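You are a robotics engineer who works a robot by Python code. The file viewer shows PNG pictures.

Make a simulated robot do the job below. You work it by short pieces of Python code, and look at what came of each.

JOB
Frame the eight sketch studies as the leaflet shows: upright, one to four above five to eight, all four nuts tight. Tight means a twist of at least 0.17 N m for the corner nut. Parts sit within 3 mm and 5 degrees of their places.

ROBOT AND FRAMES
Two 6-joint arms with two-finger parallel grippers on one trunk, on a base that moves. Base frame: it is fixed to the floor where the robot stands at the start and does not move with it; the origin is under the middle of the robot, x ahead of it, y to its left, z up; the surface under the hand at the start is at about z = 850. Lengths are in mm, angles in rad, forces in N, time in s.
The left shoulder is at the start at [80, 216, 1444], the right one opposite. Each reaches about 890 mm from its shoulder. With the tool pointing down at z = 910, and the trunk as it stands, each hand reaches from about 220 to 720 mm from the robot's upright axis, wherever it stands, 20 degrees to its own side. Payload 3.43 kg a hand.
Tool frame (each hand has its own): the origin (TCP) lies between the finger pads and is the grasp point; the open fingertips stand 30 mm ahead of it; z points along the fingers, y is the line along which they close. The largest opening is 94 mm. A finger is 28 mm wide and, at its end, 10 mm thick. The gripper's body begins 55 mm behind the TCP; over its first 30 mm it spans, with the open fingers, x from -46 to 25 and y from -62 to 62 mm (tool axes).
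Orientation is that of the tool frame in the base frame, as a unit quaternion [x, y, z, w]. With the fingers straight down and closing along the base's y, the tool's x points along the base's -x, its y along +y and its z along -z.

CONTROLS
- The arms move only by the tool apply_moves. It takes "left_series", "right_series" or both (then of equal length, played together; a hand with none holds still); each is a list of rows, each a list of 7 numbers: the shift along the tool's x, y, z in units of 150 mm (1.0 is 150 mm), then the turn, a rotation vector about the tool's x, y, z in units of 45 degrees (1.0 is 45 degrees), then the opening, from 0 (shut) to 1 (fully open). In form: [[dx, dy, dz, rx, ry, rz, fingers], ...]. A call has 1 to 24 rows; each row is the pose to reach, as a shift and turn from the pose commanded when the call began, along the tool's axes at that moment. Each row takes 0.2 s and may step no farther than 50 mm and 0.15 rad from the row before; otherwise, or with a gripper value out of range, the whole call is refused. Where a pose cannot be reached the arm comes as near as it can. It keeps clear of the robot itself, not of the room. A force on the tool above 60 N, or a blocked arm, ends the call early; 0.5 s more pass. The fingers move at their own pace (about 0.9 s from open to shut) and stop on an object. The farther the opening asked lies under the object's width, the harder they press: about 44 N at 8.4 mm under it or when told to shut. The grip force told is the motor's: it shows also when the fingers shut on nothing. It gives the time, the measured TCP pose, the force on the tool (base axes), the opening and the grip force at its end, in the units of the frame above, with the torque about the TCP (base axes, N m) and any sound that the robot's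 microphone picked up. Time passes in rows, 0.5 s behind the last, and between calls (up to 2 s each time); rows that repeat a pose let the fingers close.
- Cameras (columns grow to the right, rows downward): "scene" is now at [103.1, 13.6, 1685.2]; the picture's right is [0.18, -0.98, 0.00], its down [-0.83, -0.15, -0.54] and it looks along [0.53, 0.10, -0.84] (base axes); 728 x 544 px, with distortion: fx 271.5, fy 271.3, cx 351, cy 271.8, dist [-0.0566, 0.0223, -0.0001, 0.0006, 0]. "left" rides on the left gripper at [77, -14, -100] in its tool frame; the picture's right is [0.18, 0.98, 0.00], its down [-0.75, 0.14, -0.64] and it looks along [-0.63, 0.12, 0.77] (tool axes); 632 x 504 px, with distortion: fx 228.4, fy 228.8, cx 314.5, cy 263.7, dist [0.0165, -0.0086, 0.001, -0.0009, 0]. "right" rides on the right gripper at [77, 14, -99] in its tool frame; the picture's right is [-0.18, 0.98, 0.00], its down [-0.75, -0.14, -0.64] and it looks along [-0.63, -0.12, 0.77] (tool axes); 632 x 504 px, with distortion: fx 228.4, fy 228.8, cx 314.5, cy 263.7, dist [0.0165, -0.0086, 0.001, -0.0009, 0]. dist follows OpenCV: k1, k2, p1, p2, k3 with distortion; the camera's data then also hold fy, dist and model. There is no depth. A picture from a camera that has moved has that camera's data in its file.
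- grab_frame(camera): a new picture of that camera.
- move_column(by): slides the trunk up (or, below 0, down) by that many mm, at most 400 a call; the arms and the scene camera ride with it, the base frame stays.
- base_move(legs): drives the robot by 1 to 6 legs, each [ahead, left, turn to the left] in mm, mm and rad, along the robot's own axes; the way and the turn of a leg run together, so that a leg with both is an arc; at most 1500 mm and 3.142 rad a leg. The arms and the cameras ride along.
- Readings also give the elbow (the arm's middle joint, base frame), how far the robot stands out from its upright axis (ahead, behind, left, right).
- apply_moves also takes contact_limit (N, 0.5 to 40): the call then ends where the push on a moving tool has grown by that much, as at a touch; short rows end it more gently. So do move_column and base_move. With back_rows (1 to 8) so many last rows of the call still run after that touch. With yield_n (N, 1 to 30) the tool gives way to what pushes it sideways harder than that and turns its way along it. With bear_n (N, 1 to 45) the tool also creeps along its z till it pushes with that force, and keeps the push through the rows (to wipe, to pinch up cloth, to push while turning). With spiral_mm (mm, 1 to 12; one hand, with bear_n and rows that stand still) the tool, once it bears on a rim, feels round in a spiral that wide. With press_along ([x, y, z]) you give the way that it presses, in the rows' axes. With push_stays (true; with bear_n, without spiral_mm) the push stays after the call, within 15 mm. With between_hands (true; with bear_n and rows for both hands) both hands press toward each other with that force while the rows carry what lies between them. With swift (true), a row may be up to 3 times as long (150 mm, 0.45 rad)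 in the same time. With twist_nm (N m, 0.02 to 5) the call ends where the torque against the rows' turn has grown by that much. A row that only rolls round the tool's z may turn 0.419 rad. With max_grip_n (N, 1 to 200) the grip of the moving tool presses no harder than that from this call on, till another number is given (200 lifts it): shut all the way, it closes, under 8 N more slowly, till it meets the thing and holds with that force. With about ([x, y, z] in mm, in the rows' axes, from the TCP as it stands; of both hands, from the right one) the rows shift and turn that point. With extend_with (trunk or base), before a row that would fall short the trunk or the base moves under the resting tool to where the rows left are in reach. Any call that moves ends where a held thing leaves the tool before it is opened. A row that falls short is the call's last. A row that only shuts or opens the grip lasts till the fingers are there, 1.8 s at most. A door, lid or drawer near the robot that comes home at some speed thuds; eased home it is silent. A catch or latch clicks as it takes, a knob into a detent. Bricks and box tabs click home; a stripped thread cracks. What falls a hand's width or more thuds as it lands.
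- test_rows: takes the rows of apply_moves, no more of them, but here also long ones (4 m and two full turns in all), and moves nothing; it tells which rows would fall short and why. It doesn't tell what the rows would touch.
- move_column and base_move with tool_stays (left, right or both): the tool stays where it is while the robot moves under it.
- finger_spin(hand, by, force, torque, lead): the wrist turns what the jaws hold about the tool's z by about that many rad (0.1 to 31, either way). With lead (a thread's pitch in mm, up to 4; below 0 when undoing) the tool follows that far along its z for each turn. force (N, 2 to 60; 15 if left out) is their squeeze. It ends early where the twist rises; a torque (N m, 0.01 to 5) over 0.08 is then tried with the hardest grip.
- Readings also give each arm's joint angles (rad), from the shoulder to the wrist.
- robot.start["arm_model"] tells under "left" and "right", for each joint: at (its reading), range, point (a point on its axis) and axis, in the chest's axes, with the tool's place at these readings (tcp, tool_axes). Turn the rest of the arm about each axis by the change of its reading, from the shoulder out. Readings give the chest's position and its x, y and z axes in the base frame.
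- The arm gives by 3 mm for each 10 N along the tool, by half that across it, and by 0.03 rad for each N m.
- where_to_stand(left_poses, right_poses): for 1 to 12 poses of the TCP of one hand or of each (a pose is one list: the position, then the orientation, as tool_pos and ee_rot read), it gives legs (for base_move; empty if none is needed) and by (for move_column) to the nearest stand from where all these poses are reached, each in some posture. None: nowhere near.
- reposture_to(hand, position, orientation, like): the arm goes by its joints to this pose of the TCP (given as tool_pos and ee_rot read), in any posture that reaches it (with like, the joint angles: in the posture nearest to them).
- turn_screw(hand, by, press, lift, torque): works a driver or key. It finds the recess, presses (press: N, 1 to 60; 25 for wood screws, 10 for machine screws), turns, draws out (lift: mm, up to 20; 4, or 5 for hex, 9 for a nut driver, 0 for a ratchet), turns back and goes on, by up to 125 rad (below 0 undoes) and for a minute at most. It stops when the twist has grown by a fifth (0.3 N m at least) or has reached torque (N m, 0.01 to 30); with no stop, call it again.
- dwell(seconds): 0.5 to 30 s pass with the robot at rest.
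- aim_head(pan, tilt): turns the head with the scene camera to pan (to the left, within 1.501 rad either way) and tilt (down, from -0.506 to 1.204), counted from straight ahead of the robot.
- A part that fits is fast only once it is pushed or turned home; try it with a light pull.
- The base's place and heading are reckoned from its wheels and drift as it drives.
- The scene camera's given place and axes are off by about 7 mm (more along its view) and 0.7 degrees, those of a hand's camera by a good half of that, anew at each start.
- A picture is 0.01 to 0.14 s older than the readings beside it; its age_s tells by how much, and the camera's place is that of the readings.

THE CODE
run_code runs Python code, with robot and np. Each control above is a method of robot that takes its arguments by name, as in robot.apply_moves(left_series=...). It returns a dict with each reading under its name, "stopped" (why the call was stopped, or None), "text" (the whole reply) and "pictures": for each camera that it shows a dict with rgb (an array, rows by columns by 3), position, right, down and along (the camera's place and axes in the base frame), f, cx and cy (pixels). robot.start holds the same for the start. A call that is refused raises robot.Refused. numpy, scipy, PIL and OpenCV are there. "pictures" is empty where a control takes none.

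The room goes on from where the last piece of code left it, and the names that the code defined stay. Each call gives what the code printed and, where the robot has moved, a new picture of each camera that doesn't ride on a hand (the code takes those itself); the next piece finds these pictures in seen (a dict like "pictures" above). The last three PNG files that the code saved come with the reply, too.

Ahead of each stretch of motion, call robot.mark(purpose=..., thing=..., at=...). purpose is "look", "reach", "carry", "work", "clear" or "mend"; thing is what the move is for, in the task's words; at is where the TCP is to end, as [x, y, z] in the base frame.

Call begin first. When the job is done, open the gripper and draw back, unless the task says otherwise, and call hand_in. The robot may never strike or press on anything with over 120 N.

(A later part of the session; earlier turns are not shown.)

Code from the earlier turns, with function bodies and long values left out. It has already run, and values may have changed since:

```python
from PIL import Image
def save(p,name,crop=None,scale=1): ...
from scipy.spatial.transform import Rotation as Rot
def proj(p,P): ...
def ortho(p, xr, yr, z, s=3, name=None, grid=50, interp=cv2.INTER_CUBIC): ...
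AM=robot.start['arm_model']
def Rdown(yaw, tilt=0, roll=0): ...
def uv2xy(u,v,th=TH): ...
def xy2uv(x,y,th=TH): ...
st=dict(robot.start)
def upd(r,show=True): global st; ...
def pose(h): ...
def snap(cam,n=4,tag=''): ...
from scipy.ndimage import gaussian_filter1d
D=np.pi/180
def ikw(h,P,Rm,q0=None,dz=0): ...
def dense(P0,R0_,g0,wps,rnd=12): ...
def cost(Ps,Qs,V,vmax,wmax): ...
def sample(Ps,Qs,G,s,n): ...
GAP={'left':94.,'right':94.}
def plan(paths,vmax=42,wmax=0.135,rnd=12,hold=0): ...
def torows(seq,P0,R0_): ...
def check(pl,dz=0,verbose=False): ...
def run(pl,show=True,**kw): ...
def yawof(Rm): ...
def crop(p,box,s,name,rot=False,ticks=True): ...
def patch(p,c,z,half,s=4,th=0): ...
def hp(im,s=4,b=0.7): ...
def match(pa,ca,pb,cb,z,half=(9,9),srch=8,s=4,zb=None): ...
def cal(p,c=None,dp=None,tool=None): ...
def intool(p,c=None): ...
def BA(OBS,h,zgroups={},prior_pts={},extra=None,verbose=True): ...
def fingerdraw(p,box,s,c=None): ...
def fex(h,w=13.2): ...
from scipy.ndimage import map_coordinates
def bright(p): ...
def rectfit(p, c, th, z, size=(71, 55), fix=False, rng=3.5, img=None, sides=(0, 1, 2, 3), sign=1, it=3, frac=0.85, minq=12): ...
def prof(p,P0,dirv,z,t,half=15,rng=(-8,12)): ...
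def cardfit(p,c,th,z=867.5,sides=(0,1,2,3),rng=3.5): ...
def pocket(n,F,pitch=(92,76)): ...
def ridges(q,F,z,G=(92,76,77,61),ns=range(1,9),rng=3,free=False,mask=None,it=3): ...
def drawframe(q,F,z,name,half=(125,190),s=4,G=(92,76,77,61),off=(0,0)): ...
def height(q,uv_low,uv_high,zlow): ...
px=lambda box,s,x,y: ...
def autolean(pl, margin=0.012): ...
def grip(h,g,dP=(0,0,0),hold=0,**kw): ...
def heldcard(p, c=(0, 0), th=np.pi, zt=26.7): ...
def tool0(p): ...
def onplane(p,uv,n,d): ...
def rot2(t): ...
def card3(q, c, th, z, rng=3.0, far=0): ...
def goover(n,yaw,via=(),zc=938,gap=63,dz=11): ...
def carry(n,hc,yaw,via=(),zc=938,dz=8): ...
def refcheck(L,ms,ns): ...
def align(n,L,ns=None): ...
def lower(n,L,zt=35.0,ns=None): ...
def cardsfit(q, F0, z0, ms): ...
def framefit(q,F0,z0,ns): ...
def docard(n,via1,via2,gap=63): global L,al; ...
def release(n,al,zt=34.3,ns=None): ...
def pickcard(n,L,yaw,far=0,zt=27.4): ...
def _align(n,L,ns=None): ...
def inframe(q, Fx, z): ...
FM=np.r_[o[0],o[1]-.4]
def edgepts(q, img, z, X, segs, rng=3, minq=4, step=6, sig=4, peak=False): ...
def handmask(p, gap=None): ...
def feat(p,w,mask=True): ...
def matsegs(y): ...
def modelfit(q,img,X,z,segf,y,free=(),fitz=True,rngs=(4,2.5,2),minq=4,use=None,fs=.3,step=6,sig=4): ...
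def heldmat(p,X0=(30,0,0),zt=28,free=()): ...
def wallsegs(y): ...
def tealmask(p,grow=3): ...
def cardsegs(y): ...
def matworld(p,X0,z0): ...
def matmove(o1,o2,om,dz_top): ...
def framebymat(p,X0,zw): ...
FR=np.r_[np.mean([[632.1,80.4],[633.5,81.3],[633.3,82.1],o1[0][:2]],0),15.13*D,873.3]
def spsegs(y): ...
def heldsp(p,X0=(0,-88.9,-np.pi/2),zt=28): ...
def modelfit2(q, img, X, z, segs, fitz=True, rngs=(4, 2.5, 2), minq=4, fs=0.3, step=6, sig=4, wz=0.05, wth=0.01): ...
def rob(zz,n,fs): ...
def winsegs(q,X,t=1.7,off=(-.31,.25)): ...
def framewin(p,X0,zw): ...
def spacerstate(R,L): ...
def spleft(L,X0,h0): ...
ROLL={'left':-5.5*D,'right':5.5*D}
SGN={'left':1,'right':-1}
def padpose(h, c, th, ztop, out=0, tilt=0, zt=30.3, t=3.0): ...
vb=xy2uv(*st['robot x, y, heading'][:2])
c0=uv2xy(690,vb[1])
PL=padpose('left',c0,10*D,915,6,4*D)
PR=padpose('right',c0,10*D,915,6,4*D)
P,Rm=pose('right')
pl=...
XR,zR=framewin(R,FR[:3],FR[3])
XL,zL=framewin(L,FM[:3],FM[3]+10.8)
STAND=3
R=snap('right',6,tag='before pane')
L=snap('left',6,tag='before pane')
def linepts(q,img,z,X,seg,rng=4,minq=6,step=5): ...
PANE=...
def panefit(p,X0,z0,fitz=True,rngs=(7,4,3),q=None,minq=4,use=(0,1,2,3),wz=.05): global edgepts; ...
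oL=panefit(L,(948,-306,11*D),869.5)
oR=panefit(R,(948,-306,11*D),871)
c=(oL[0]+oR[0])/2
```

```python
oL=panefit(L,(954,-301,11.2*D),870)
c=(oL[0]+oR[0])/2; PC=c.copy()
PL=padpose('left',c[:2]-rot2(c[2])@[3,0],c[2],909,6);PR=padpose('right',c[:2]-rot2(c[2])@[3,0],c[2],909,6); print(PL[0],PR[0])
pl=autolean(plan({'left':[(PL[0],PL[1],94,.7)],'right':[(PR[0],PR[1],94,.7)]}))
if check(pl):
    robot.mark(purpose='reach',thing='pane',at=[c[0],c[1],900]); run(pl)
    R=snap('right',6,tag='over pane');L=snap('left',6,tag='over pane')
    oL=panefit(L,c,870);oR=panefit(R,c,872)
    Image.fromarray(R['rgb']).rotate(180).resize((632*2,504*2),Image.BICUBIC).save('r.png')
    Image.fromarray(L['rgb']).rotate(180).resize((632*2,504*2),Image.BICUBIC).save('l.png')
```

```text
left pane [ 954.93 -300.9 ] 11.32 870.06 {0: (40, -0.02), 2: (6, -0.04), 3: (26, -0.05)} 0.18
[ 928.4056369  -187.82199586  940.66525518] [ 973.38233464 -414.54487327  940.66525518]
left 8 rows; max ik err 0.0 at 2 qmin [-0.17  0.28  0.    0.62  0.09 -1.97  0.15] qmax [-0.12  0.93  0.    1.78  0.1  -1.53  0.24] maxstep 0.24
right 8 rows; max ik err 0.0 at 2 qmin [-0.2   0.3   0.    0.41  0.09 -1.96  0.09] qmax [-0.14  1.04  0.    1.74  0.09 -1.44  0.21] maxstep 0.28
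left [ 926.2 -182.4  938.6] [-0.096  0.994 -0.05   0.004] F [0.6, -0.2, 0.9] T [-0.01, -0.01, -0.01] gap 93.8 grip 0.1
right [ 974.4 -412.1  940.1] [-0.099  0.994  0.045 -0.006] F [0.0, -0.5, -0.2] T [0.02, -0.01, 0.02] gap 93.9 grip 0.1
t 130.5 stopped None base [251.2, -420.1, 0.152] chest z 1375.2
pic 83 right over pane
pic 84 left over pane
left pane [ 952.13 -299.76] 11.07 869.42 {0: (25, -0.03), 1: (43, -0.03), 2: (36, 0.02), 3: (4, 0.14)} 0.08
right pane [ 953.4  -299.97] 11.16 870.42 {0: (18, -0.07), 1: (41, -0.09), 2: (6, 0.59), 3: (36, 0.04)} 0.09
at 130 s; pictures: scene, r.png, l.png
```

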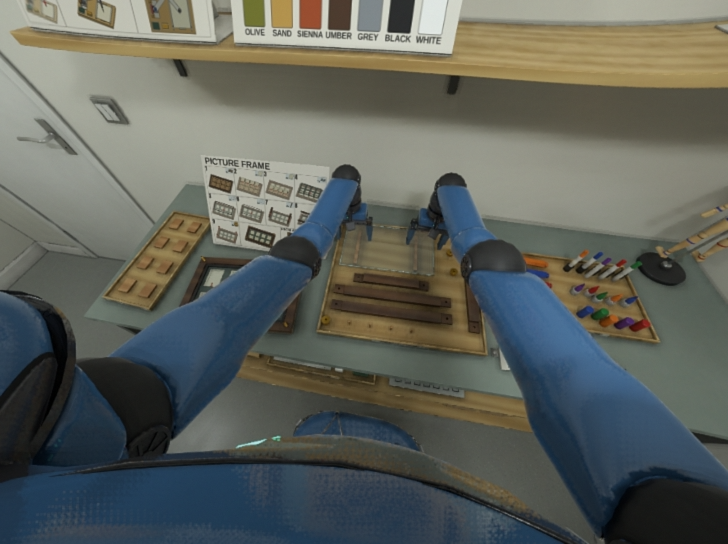

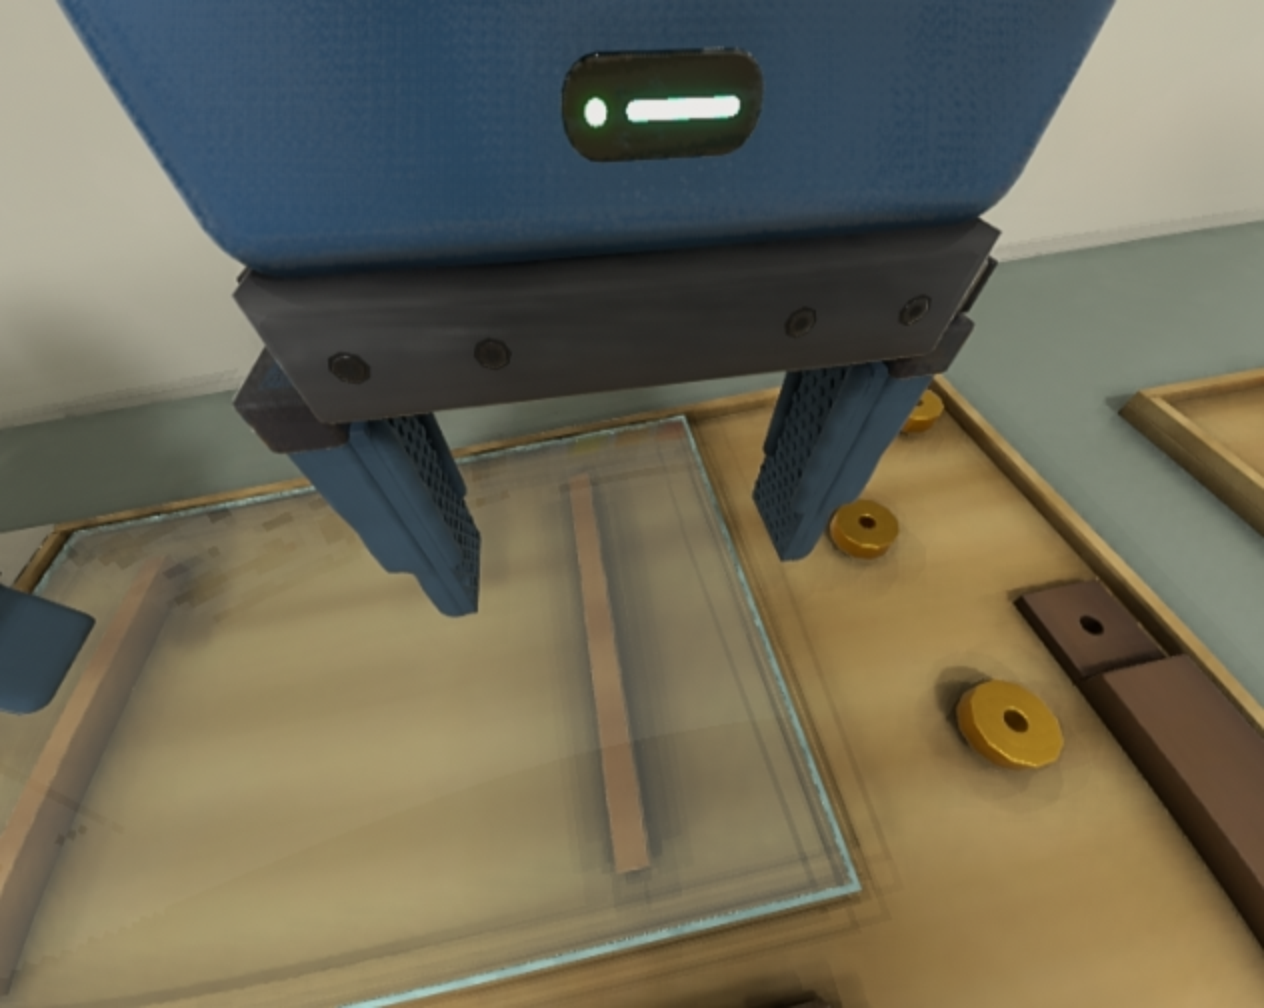

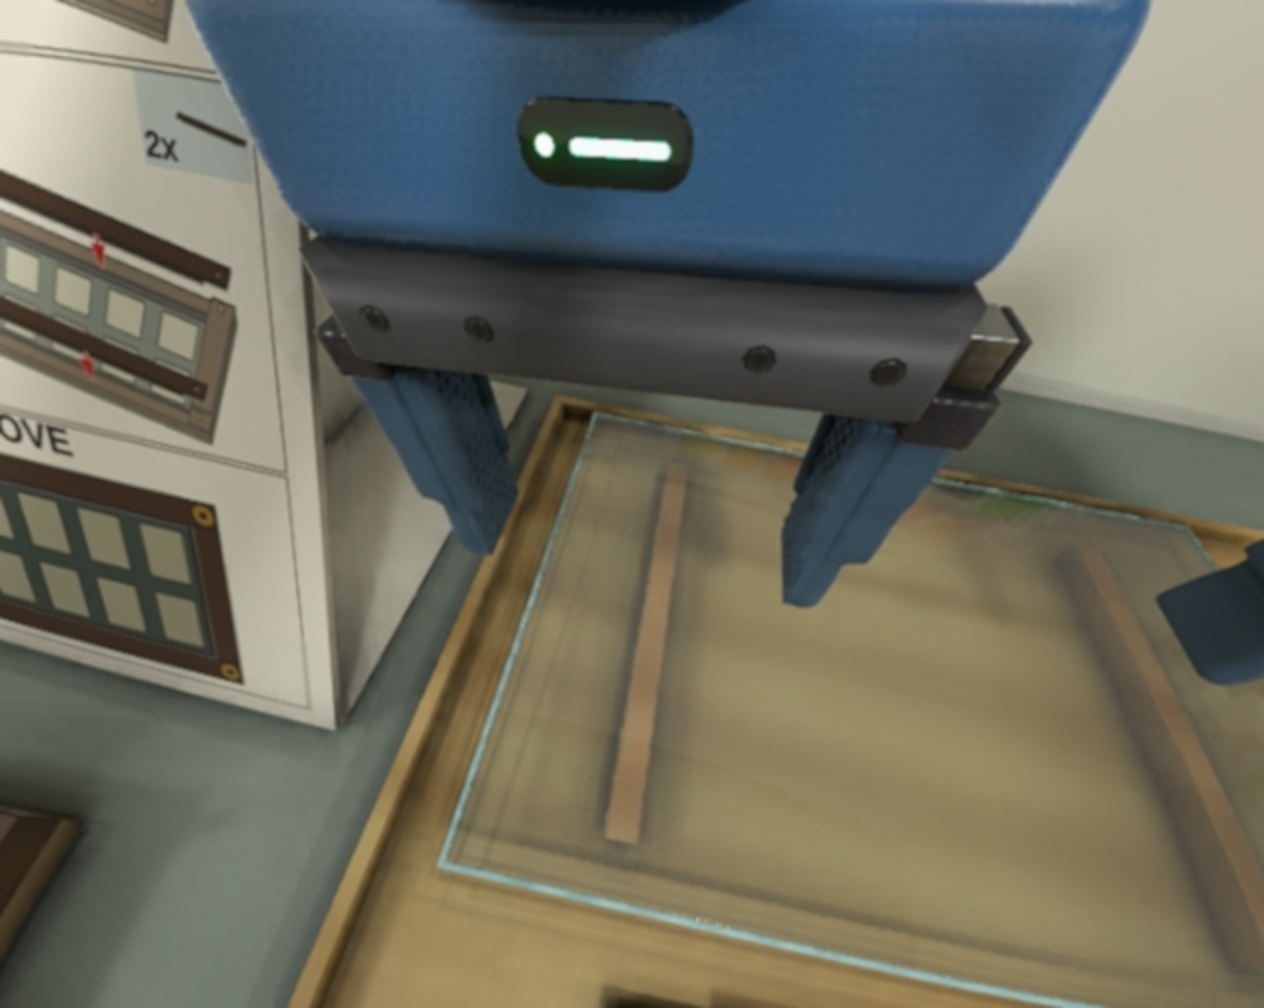

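```python
upd(robot.move_column(by=-30))
R=snap('right',6,tag='near pane');L=snap('left',6,tag='near pane')
oL=panefit(L,c,869.5);oR=panefit(R,c,870.5)
T={}
for h,o in (('left',oL),('right',oR)):
    T[h]=padpose(h,o[0][:2]-rot2(o[0][2])@[1.5,0],(oL[0][2]+oR[0][2])/2,o[1]+1.5,3,zt=29.6); print(h,T[h][0].round(1),(T[h][0]-pose(h)[0]).round(1))
pl={h:[(pose(h)[0]+(T[h][0]-pose(h)[0])*f,T[h][1],94) for f in (.35,.7,1,1)] for h in T}
if check(pl):
    run(pl)
    R=snap('right',6,tag='at pane');L=snap('left',6,tag='at pane')
    oL=panefit(L,c,869.5);oR=panefit(R,c,870.5)
def edgeintool(h,o):
    P,Rm=pose(h); e=np.r_[o[0][:2]+rot2(o[0][2])@[0,SGN[h]*153.45],o[1]-1.5]; return (Rm.T@(e-P)).round(2)
print(edgeintool('left',oL),edgeintool('right',oR))
Image.fromarray(np.hstack([crop(L,(330,170,450,300),6,None,True),crop(R,(180,170,300,300),6,None,True)])).save('l.png')
```

```text
left [ 926.7 -183.8  908.4] [-0.095  0.994 -0.049  0.006] F [0.3, 0.7, 0.6] T [0.0, -0.02, 0.0] gap 93.8 grip 0.2
right [ 974.6 -412.1  911.8] [-0.099  0.994  0.045 -0.005] F [-0.1, 0.0, 1.0] T [0.02, 0.0, -0.04] gap 93.9 grip 0.1
t 131.6 stopped None base [251.2, -420.1, 0.152] chest z 1347.6
pic 85 right near pane
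pic 86 left near pane
left pane [ 952.78 -300.98] 10.89 868.73 {0: (19, 0.01), 1: (22, 0.02), 2: (33, 0.01)} 0.09
right pane [ 953.48 -299.95] 11.16 871.08 {0: (11, -0.0), 1: (20, -0.01), 3: (25, 0.01)} 0.06
left [ 929.8 -190.8  901.2] [ 3.1 -7.  -7.2]
right [ 973.5 -410.7  903.6] [-1.1  1.4 -8.2]
left 4 rows; max ik err 0.0 at 0 qmin [-0.13  0.94  0.    0.52  0.1  -1.5   0.15] qmax [-0.12  0.96  0.    0.58  0.1  -1.47  0.15] maxstep 0.04
right 4 rows; max ik err 0.8 at 2 qmin [-0.14  1.09  0.    0.22  0.1  -1.36  0.08] qmax [-0.14  1.11  0.    0.29  0.1  -1.32  0.08] maxstep 0.08
left [ 930.3 -190.9  901.1] [-0.094  0.994 -0.049  0.005] F [0.5, -0.2, -0.7] T [0.01, 0.0, 0.0] gap 93.8 grip 0.0
right [ 974.2 -410.4  902.5] [-0.094  0.995  0.044 -0.004] F [0.6, -0.2, -0.6] T [0.01, 0.0, -0.02] gap 93.9 grip 0.1
t 132.7 stopped None base [251.2, -420.1, 0.152] chest z 1346.7
pic 87 right at pane
pic 88 left at pane
left pane [ 952.83 -300.77] 10.8 869.05 {0: (16, 0.01), 1: (20, -0.0), 2: (21, 0.01)} 0.08
right pane [ 954.53 -300.16] 11.11 870.73 {0: (11, -0.0), 1: (18, -0.04), 3: (21, -0.0)} 0.04
[-1.54 44.41 29.33] [ -2.17 -44.25  29.49]
at 133 s; pictures: scene, l.png
```

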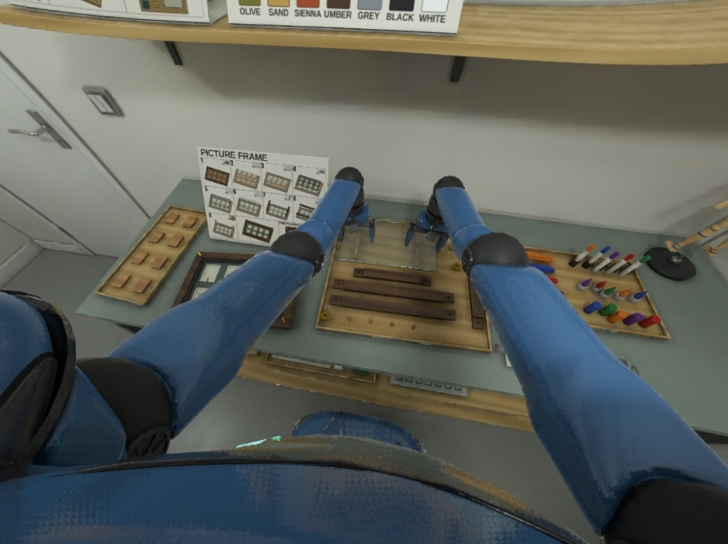

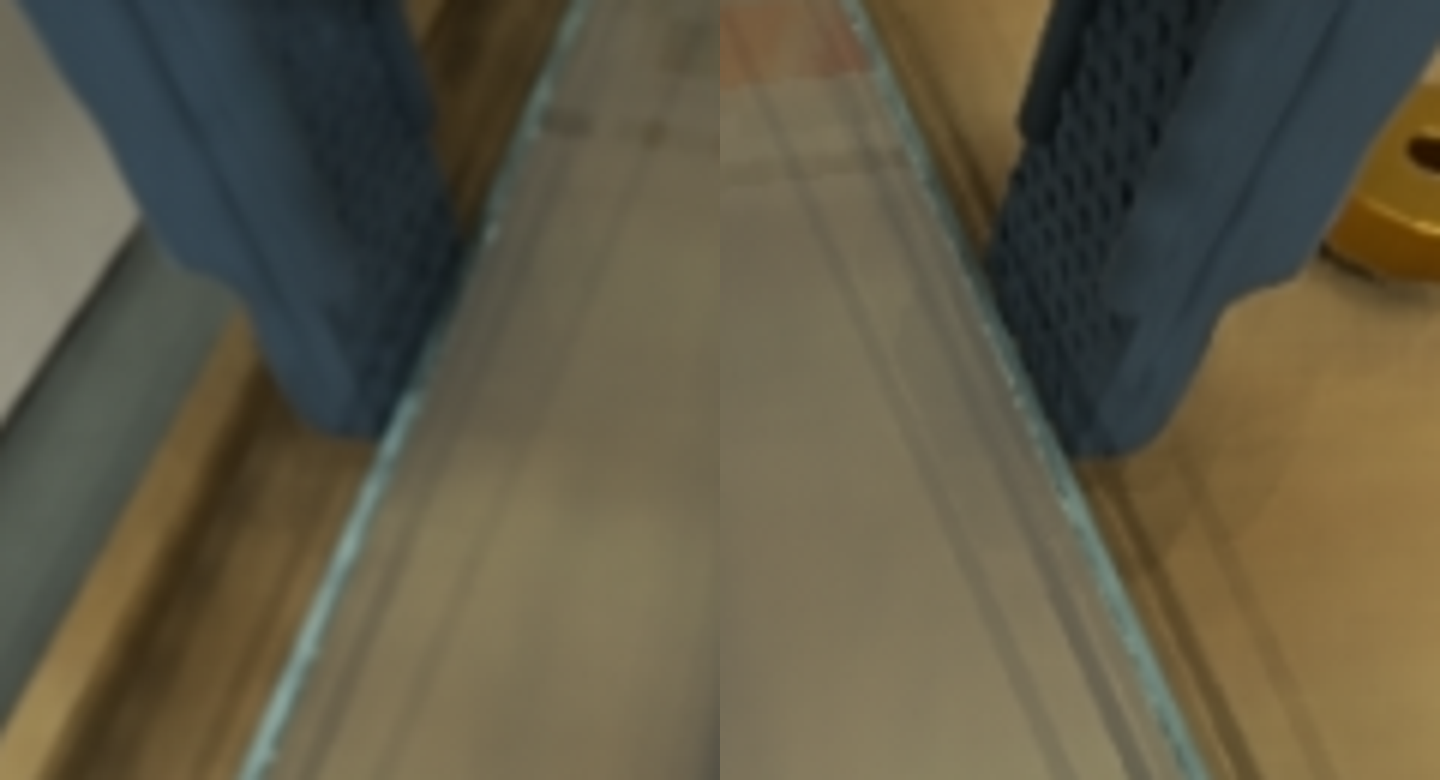

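```python
RCMD={h:pose(h)[1] for h in ('left','right')}; P0={h:pose(h)[0] for h in ('left','right')}
PCEN=np.r_[(oL[0][:2]+oR[0][:2])/2,870]; PTH=(oL[0][2]+oR[0][2])/2
robot.mark(purpose='reach',thing='pane',at=[*PCEN[:2],902])
still=[[0,0,0,0,0,0,1.0]]*8
r=upd(robot.apply_moves(left_series=still,right_series=still,bear_n=18,between_hands=True)); print(r['text'])
R=snap('right',6,tag='squeezed');L=snap('left',6,tag='squeezed')
oL=panefit(L,c,869.5);oR=panefit(R,c,870.5); print(edgeintool('left',oL),edgeintool('right',oR))
for h in P0: print(h,(pose(h)[0]-P0[h]).round(1),Rot.from_matrix(pose(h)[1]@RCMD[h].T).as_rotvec().round(4))
Image.fromarray(np.hstack([crop(L,(330,170,450,300),6,None,True),crop(R,(180,170,300,300),6,None,True)])).save('l.png')
```

```text
left [ 933.1 -193.6  900.2] [-0.098  0.994 -0.041  0.001] F [-3.4, 18.5, 1.0] T [0.3, -0.02, -0.19] gap 93.9 grip 0.3
right [ 972.2 -408.2  901.8] [-0.092  0.995  0.038 -0.004] F [4.8, -19.1, -0.7] T [-0.52, -0.11, 0.1] gap 94.1 grip 0.4
t 134.4 stopped None base [251.2, -420.1, 0.152] chest z 1346.7
time: 134.4
left_tool_pos: [933.1, -193.6, 900.2]
left_ee_rot: [-0.098, 0.994, -0.041, 0.001]
left_wrist_force: [-3.4, 18.5, 1.0]
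left_mean force: [-2.98, 15.07, 0.21]
left_ft_torque: [0.3, -0.02, -0.19]
left_finger_gap: 93.9
left_grip_force: 0.3
left_joint angles: [-0.136, 0.99, 0.0, 0.466, 0.084, -1.45, 0.162]
left_elbow: [620.4, -181.0, 1180.0]
right_tool_pos: [972.2, -408.2, 901.8]
right_ee_rot: [-0.092, 0.995, 0.038, -0.004]
right_wrist_force: [4.8, -19.1, -0.7]
right_mean force: [3.08, -15.09, -0.63]
right_ft_torque: [-0.52, -0.11, 0.1]
right_finger_gap: 94.1
right_grip_force: 0.4
right_joint angles: [-0.147, 1.108, 0.0, 0.225, 0.079, -1.326, 0.103]
right_elbow: [690.4, -515.0, 1219.6]
left joints allow a turn about the tool's z of: [3.142, -2.793]
right joints allow a turn about the tool's z of: [2.793, -2.967]
trunk travel left (down, up): [-677.0, 163.0]
robot x, y, heading: [251.2, -420.1, 0.152]
stands out: [760.0, 334.0, 353.0, 378.0]
chest position: [251.5, -416.2, 1346.7]
chest axes: [[0.9872, 0.1596, -0.0003], [-0.1596, 0.9872, -0.0001], [0.0003, 0.0002, 1.0]]
head pan, tilt: [0.185, 1.002]
stops so far: 1
pic 89 right squeezed
pic 90 left squeezed
left pane [ 953.88 -300.62] 10.47 868.92 {0: (16, -0.01), 1: (20, -0.05), 2: (20, -0.01)} 0.1
right pane [ 953.83 -300.4 ] 10.8 871.58 {0: (11, 0.0), 1: (18, -0.02), 3: (21, 0.0)} 0.05
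[-1.79 46.95 29.03] [ -2.37 -46.41  28.26]
left [ 2.8 -2.7 -0.9] [0.0151 0.0099 0.0076]
right [-2.   2.2 -0.7] [-0.012  -0.001  -0.0039]
at 134 s; pictures: scene, l.png
```

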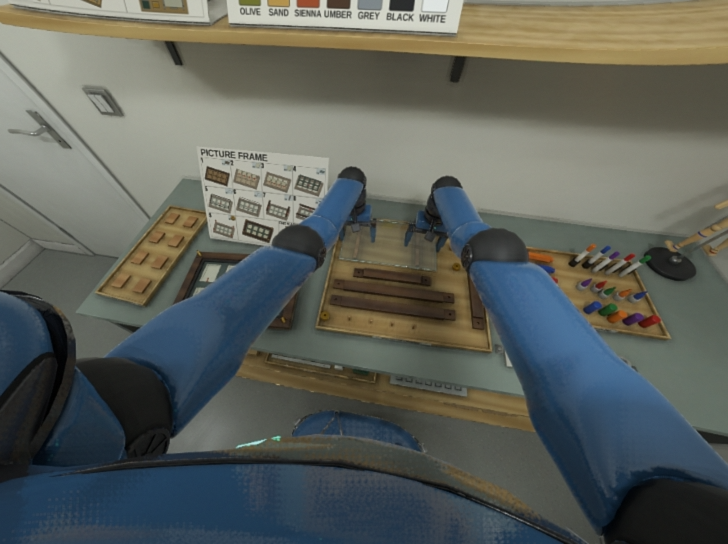

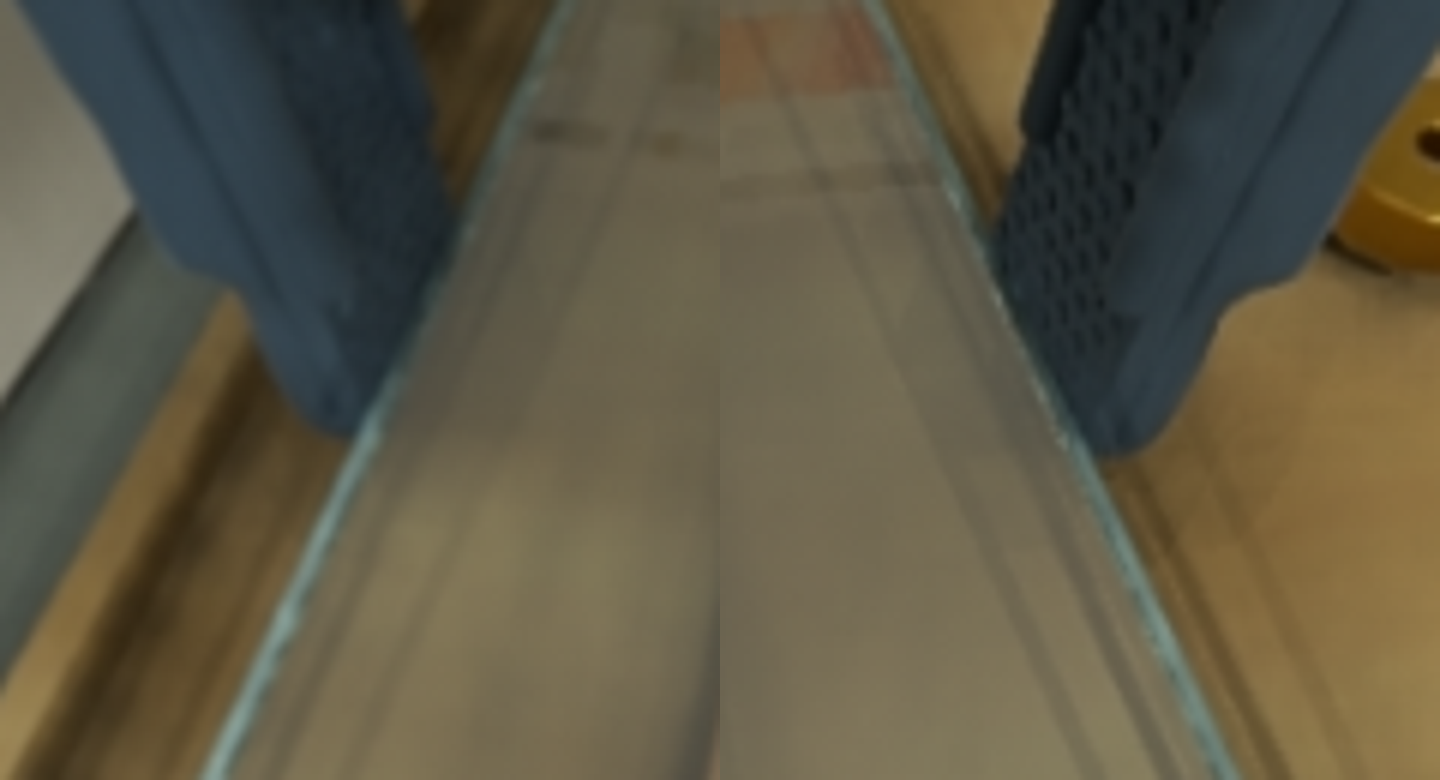

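```python
robot.mark(purpose='carry',thing='pane',at=[FR[0],FR[1],905])
def panestate(tag,dz=0):
    global R,L,oL,oR
    R=snap('right',4,tag=tag);L=snap('left',4,tag=tag)
    m=(pose('left')[0]+pose('right')[0])/2; d=pose('left')[0]-pose('right')[0]; th=np.arctan2(-d[0],d[1])
    x0=np.r_[m[:2]+rot2(th)@[2,0],th]
    oL=panefit(L,x0,pose('left')[0][2]-31.3);oR=panefit(R,x0,pose('right')[0][2]-30.5); e=edgeintool('left',oL),edgeintool('right',oR); print('edges',e); return e
upd(robot.move_column(by=15)); e=panestate('pane up 15')
if e[0][2]<30 and e[1][2]<29.5:
    upd(robot.move_column(by=45)); e=panestate('pane up 60')
Image.fromarray(np.hstack([L['rgb'][::-1,::-1],R['rgb'][::-1,::-1]])).resize((1896,756),Image.BICUBIC).save('l.png')
```

```text
left [ 932.1 -194.4  915.3] [-0.1    0.994 -0.041  0.   ] F [-4.0, 15.9, 0.1] T [0.34, 0.1, -0.08] gap 93.9 grip 0.0
right [ 972.4 -408.4  916.1] [-0.093  0.995  0.04  -0.006] F [3.2, -16.9, -1.8] T [-0.42, -0.09, 0.07] gap 94.1 grip 0.8
t 135.4 stopped None base [251.1, -420.1, 0.152] chest z 1359.0
pic 91 right pane up 15
pic 92 left pane up 15
left pane [ 953.25 -301.54] 10.66 884.51 {0: (16, 0.0), 1: (7, -0.01), 2: (20, 0.02)} 0.07
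right pane [ 953.23 -300.09] 11.1 886.9 {0: (11, 0.0), 1: (16, -0.02), 3: (21, 0.03)} 0.06
edges (array([-1.85, 46.71, 28.57]), array([ -2.48, -45.8 ,  27.08]))
left [ 932.3 -194.9  959.1] [-0.097  0.994 -0.041 -0.001] F [-3.1, 18.0, 0.3] T [0.25, 0.08, -0.17] gap 93.9 grip 0.2
right [ 973.5 -408.2  960.4] [-0.093  0.995  0.039 -0.006] F [2.8, -17.7, -1.7] T [-0.41, -0.05, 0.09] gap 94.1 grip 0.3
t 136.7 stopped None base [251.2, -420.1, 0.152] chest z 1404.4
pic 93 right pane up 60
pic 94 left pane up 60
left pane [ 952.84 -302.01] 10.38 928.33 {0: (16, 0.01), 1: (2, -0.0), 2: (19, 0.02)} 0.09
right pane [ 954.44 -300.22] 11.05 930.48 {0: (11, -0.01), 1: (15, 0.05), 3: (19, 0.02)} 0.07
edges (array([-1.81, 46.86, 28.53]), array([ -2.42, -46.14,  27.87]))
at 137 s; pictures: scene, l.png
```

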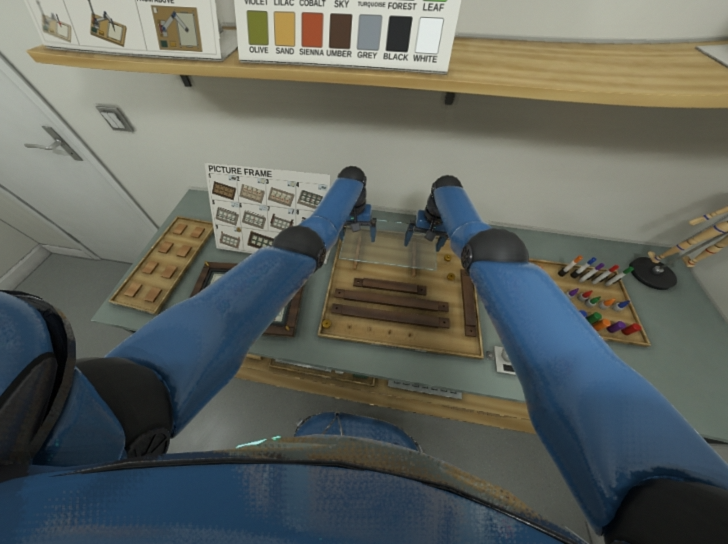

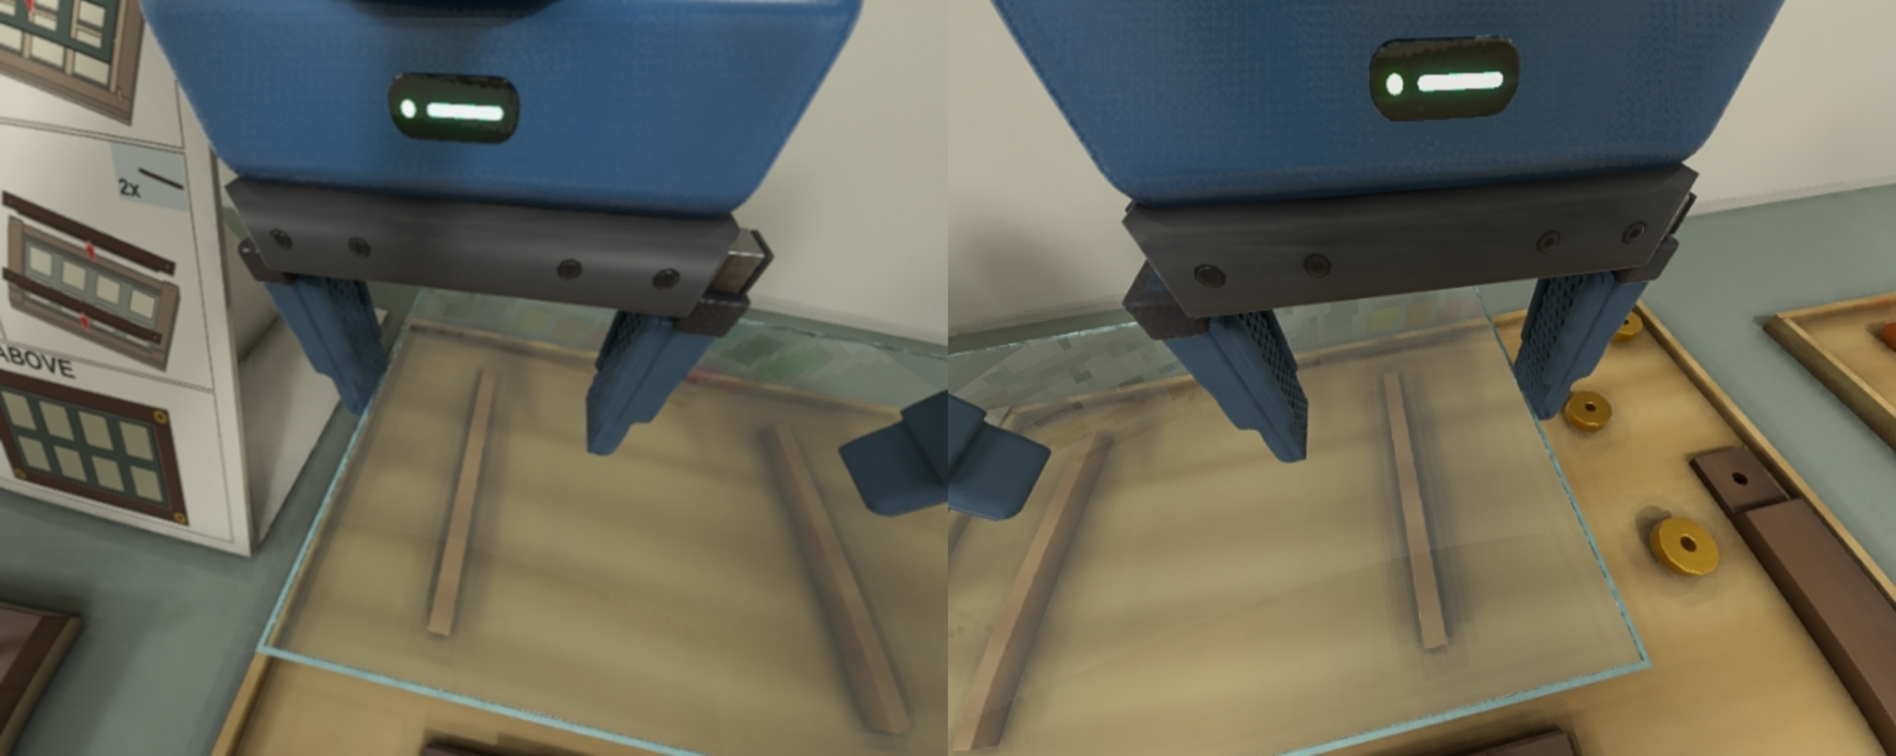

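```python
import inspect
S=snap('scene',2,'pane held')
e=panestate('pane held')
from PIL import Image
Image.fromarray(S['rgb'].astype('uint8')).resize((1456,1088)).save('s.png')
Image.fromarray(np.hstack([L['rgb'],R['rgb']]).astype('uint8')).save('lr.png')
print(st['text'])
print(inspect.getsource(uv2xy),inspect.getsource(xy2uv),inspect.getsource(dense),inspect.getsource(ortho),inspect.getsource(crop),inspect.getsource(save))
print(RCMD,GAP,FR,FM,STAND)
```

```text
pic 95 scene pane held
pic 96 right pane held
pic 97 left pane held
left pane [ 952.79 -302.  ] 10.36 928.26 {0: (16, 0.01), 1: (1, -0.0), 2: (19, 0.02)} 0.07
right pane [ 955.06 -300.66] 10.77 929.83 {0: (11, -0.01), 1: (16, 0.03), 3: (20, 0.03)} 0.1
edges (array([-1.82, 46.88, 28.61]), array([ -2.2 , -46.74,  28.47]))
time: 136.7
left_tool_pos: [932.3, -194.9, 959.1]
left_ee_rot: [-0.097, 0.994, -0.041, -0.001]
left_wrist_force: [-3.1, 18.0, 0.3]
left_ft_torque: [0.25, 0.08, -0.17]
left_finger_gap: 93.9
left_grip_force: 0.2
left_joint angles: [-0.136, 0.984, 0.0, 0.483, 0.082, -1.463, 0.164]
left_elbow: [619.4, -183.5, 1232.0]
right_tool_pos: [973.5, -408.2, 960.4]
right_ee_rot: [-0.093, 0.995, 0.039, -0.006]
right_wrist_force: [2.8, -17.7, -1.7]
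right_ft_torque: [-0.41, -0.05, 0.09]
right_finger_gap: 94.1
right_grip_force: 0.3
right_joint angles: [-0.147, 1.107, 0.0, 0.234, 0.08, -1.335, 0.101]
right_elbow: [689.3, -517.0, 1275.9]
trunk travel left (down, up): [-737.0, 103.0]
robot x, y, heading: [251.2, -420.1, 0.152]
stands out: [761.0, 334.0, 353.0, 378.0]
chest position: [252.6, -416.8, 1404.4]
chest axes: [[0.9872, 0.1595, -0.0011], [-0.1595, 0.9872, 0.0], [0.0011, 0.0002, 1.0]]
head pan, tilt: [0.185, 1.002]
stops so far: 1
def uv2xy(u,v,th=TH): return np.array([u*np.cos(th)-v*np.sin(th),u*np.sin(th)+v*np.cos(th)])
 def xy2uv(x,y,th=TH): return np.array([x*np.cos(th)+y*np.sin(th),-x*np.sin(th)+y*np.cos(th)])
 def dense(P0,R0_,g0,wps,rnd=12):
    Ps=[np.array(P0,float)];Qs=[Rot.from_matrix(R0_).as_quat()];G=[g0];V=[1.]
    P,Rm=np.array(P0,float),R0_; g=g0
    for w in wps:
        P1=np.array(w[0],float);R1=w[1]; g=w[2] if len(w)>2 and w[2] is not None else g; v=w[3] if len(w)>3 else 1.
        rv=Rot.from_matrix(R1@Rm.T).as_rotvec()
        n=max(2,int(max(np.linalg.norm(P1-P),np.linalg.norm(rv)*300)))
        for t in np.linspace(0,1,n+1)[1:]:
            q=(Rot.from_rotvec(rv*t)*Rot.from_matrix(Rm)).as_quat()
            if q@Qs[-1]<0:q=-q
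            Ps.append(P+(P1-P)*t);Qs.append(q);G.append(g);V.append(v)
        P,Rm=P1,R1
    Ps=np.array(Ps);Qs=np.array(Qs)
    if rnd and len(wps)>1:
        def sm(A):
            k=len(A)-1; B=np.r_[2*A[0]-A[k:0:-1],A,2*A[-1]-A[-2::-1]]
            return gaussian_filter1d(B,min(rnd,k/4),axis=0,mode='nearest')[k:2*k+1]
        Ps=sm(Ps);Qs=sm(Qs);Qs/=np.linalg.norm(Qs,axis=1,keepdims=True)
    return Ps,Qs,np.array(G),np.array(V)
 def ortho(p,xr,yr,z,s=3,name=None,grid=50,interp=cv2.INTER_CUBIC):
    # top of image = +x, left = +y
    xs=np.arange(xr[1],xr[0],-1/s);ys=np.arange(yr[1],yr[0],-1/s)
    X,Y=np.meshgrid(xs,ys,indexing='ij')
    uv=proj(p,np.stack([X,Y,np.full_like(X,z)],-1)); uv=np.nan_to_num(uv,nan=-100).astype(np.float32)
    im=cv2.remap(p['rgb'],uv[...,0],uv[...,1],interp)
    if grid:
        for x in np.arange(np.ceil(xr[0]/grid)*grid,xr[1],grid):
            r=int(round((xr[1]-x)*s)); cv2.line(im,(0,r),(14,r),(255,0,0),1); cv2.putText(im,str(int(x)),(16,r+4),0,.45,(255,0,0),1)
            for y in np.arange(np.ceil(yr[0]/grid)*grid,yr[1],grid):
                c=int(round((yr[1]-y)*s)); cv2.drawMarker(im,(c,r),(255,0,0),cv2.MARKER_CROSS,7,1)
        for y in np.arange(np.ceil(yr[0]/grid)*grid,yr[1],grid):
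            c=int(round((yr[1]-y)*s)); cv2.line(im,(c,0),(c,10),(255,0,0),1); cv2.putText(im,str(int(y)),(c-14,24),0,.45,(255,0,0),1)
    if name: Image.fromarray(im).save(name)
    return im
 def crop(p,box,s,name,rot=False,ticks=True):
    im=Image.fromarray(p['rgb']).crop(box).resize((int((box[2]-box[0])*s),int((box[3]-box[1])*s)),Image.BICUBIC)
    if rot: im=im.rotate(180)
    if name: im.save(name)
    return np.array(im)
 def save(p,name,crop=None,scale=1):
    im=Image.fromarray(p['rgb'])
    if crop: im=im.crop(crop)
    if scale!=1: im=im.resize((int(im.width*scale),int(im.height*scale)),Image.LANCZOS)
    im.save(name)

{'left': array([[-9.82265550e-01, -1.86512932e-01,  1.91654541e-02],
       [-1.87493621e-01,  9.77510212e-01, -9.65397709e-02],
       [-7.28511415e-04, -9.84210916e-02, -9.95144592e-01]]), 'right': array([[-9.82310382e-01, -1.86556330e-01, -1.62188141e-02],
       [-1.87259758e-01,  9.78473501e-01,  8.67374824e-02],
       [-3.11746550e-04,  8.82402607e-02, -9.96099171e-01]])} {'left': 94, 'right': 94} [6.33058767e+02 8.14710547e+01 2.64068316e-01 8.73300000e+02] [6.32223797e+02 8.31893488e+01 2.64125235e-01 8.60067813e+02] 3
at 137 s; pictures: s.png, lr.png
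```

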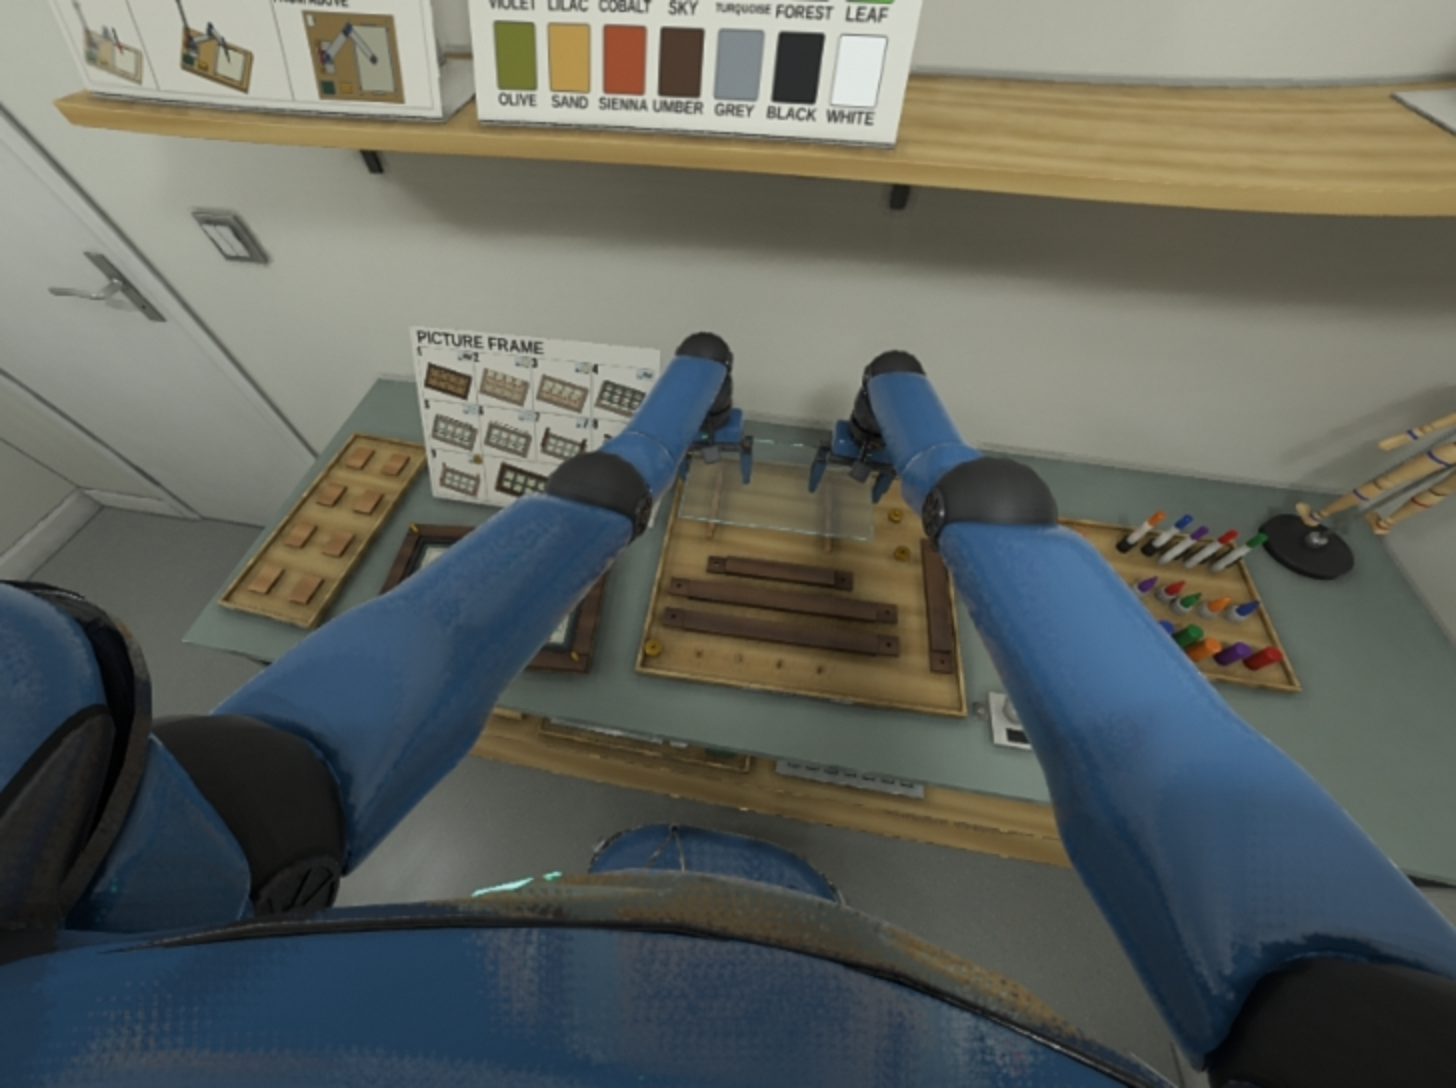

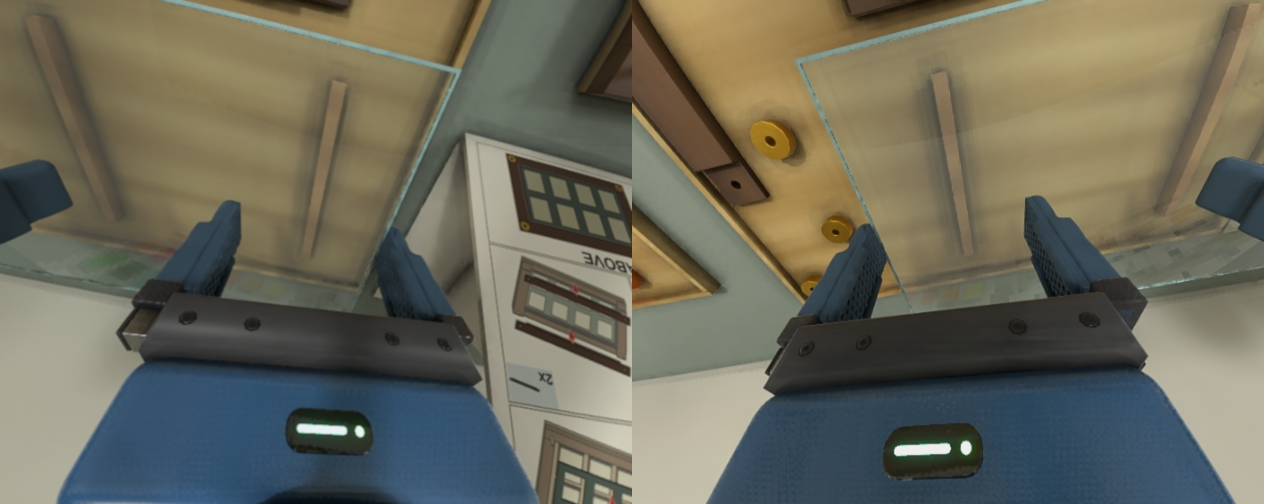

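```python
def Rz(a): return Rot.from_euler('z',a).as_matrix()
def centre(): return (pose('left')[0]+pose('right')[0])/2
def both(path):
    # path: list of (dP, dyaw[, rotvec]) from now, rigid about the middle between the hands
    c=centre(); out={}
    for h in ('left','right'):
        P=pose(h)[0]; out[h]=[]
        for w in path:
            Q=Rz(w[1]) if len(w)<3 else Rot.from_rotvec(w[2]).as_matrix()@Rz(w[1])
            out[h].append((c+w[0]+Q@(P-c),Q@RCMD[h],94))
    return out
def scurve(n): 
    t=np.linspace(0,1,n+1)[1:]; return t*t*(3-2*t)
c=centre(); print(c,xy2uv(*c[:2]))
for z in (940,950,960):
    d=np.r_[uv2xy(-250,0),z-c[2]]
    check(both([(d*s,0) for s in scurve(10)]))
    d2=np.r_[uv2xy(-252,130),z-c[2]]
    check(both([(d*s,0) for s in scurve(5)]+[(d+(d2-d)*s,4.4*D*s) for s in scurve(5)]))
print(AM['left']['range'])
```

```text
[ 952.9  -301.55  959.75] [ 890.4277604  -453.97050126]
left 10 rows; max ik err 0.0 at 6 qmin [-0.22  0.12  0.    0.62  0.1  -1.96  0.16] qmax [-0.14  0.91  0.    1.87  0.1  -1.52  0.29] maxstep 0.21
right 10 rows; max ik err 0.0 at 6 qmin [-0.23  0.14  0.    0.5   0.09 -1.96  0.11] qmax [-0.14  0.98  0.    1.84  0.09 -1.46  0.24] maxstep 0.26
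left 10 rows; max ik err 0.0 at 7 qmin [-0.22  0.07  0.    0.82  0.1  -2.    0.03] qmax [ 0.12  0.81  0.    1.93  0.11 -1.61  0.29] maxstep 0.41
right 10 rows; max ik err 0.0 at 4 qmin [-0.51  0.14  0.    0.75  0.08 -1.96  0.12] qmax [-0.15  0.85  0.    1.84  0.09 -1.58  0.44] maxstep 0.51
left 10 rows; max ik err 0.0 at 5 qmin [-0.22  0.13  0.    0.63  0.1  -1.99  0.16] qmax [-0.14  0.91  0.    1.89  0.1  -1.52  0.3 ] maxstep 0.21
right 10 rows; max ik err 0.0 at 5 qmin [-0.23  0.15  0.    0.5   0.09 -1.99  0.11] qmax [-0.14  0.98  0.    1.86  0.09 -1.46  0.24] maxstep 0.26
left 10 rows; max ik err 3.7 at 9 qmin [-0.22  0.07  0.    0.83  0.1  -2.01  0.03] qmax [ 0.12  0.81  0.    1.96  0.11 -1.61  0.3 ] maxstep 0.41
right 10 rows; max ik err 0.0 at 3 qmin [-0.51  0.15  0.    0.75  0.09 -1.99  0.12] qmax [-0.15  0.85  0.    1.86  0.09 -1.59  0.44] maxstep 0.52
left 10 rows; max ik err 2.3 at 9 qmin [-0.22  0.13  0.    0.63  0.1  -2.01  0.16] qmax [-0.14  0.91  0.    1.91  0.11 -1.52  0.3 ] maxstep 0.21
right 10 rows; max ik err 3.4 at 9 qmin [-0.23  0.15  0.    0.5   0.09 -2.01  0.11] qmax [-0.14  0.98  0.    1.89  0.1  -1.46  0.24] maxstep 0.27
left 10 rows; max ik err 9.3 at 9 qmin [-0.22  0.06  0.    0.83  0.1  -2.01  0.04] qmax [ 0.12  0.81  0.    1.98  0.11 -1.62  0.3 ] maxstep 0.42
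right 10 rows; max ik err 3.4 at 4 qmin [-0.51  0.15  0.    0.75  0.09 -2.01  0.12] qmax [-0.15  0.85  0.    1.89  0.1  -1.59  0.44] maxstep 0.52
[[-1.8675, 1.8675], [-1.15192, 2.16421], [0.0, 0.0], [0.03491, 2.56563], [-2.86234, 2.86234], [-2.00713, 2.00713], [-3.00197, 3.00197]]
at 137 s; pictures: none, as the robot has not moved
```

```python
def rows_both(pl):
    return {h+'_series':torows(seq,pose(h)[0],RCMD[h]) for h,seq in pl.items()}
def carry(path,bear=18,**kw):
    global RCMD
    pl=both(path); check(pl)
    r=upd(robot.apply_moves(**rows_both(pl),between_hands=True,bear_n=bear,**kw))
    if not r['stopped']: RCMD={h:pl[h][-1][1] for h in pl}
    return r
robot.mark(purpose='carry',thing='glass pane',at=[605,186,905])
d=np.r_[uv2xy(-252,0),943-centre()[2]]
r=carry([(d*s,0) for s in scurve(11)])
e=panestate('pane retracted')
Image.fromarray(np.hstack([L['rgb'],R['rgb']]).astype('uint8')).save('lr.png')
print(centre(),xy2uv(*centre()[:2]))
```

```text
left 11 rows; max ik err 0.0 at 7 qmin [-0.23  0.12  0.    0.61  0.1  -1.97  0.16] qmax [-0.14  0.92  0.    1.88  0.1  -1.51  0.3 ] maxstep 0.19
right 11 rows; max ik err 0.0 at 7 qmin [-0.23  0.14  0.    0.47  0.09 -1.98  0.11] qmax [-0.14  0.99  0.    1.85  0.09 -1.45  0.24] maxstep 0.24
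left [ 682.7 -235.9  945.6] [-0.099  0.994 -0.039  0.   ] F [-2.8, 18.8, -0.5] T [0.36, 0.05, -0.12] gap 93.9 grip 0.3
right [ 723.9 -450.5  946.4] [-0.093  0.995  0.039 -0.005] F [4.4, -18.7, -1.5] T [-0.46, -0.06, 0.13] gap 94.1 grip 0.9
t 139.5 stopped None base [251.2, -420.1, 0.152] chest z 1404.2
pic 98 right pane retracted
pic 99 left pane retracted
left pane [ 703.52 -341.98] 10.65 913.07 {0: (16, -0.01), 1: (20, 0.01), 2: (20, 0.01)} 0.1
right pane [ 704.58 -342.31] 11.21 917.17 {0: (11, -0.02), 1: (18, 0.01), 3: (21, 0.01)} 0.13
edges (array([-1.68, 47.84, 30.39]), array([ -2.57, -45.83,  27.21]))
[ 703.3 -343.2  946. ] [ 637.37662932 -454.05744394]
at 139 s; pictures: scene, lr.png
```

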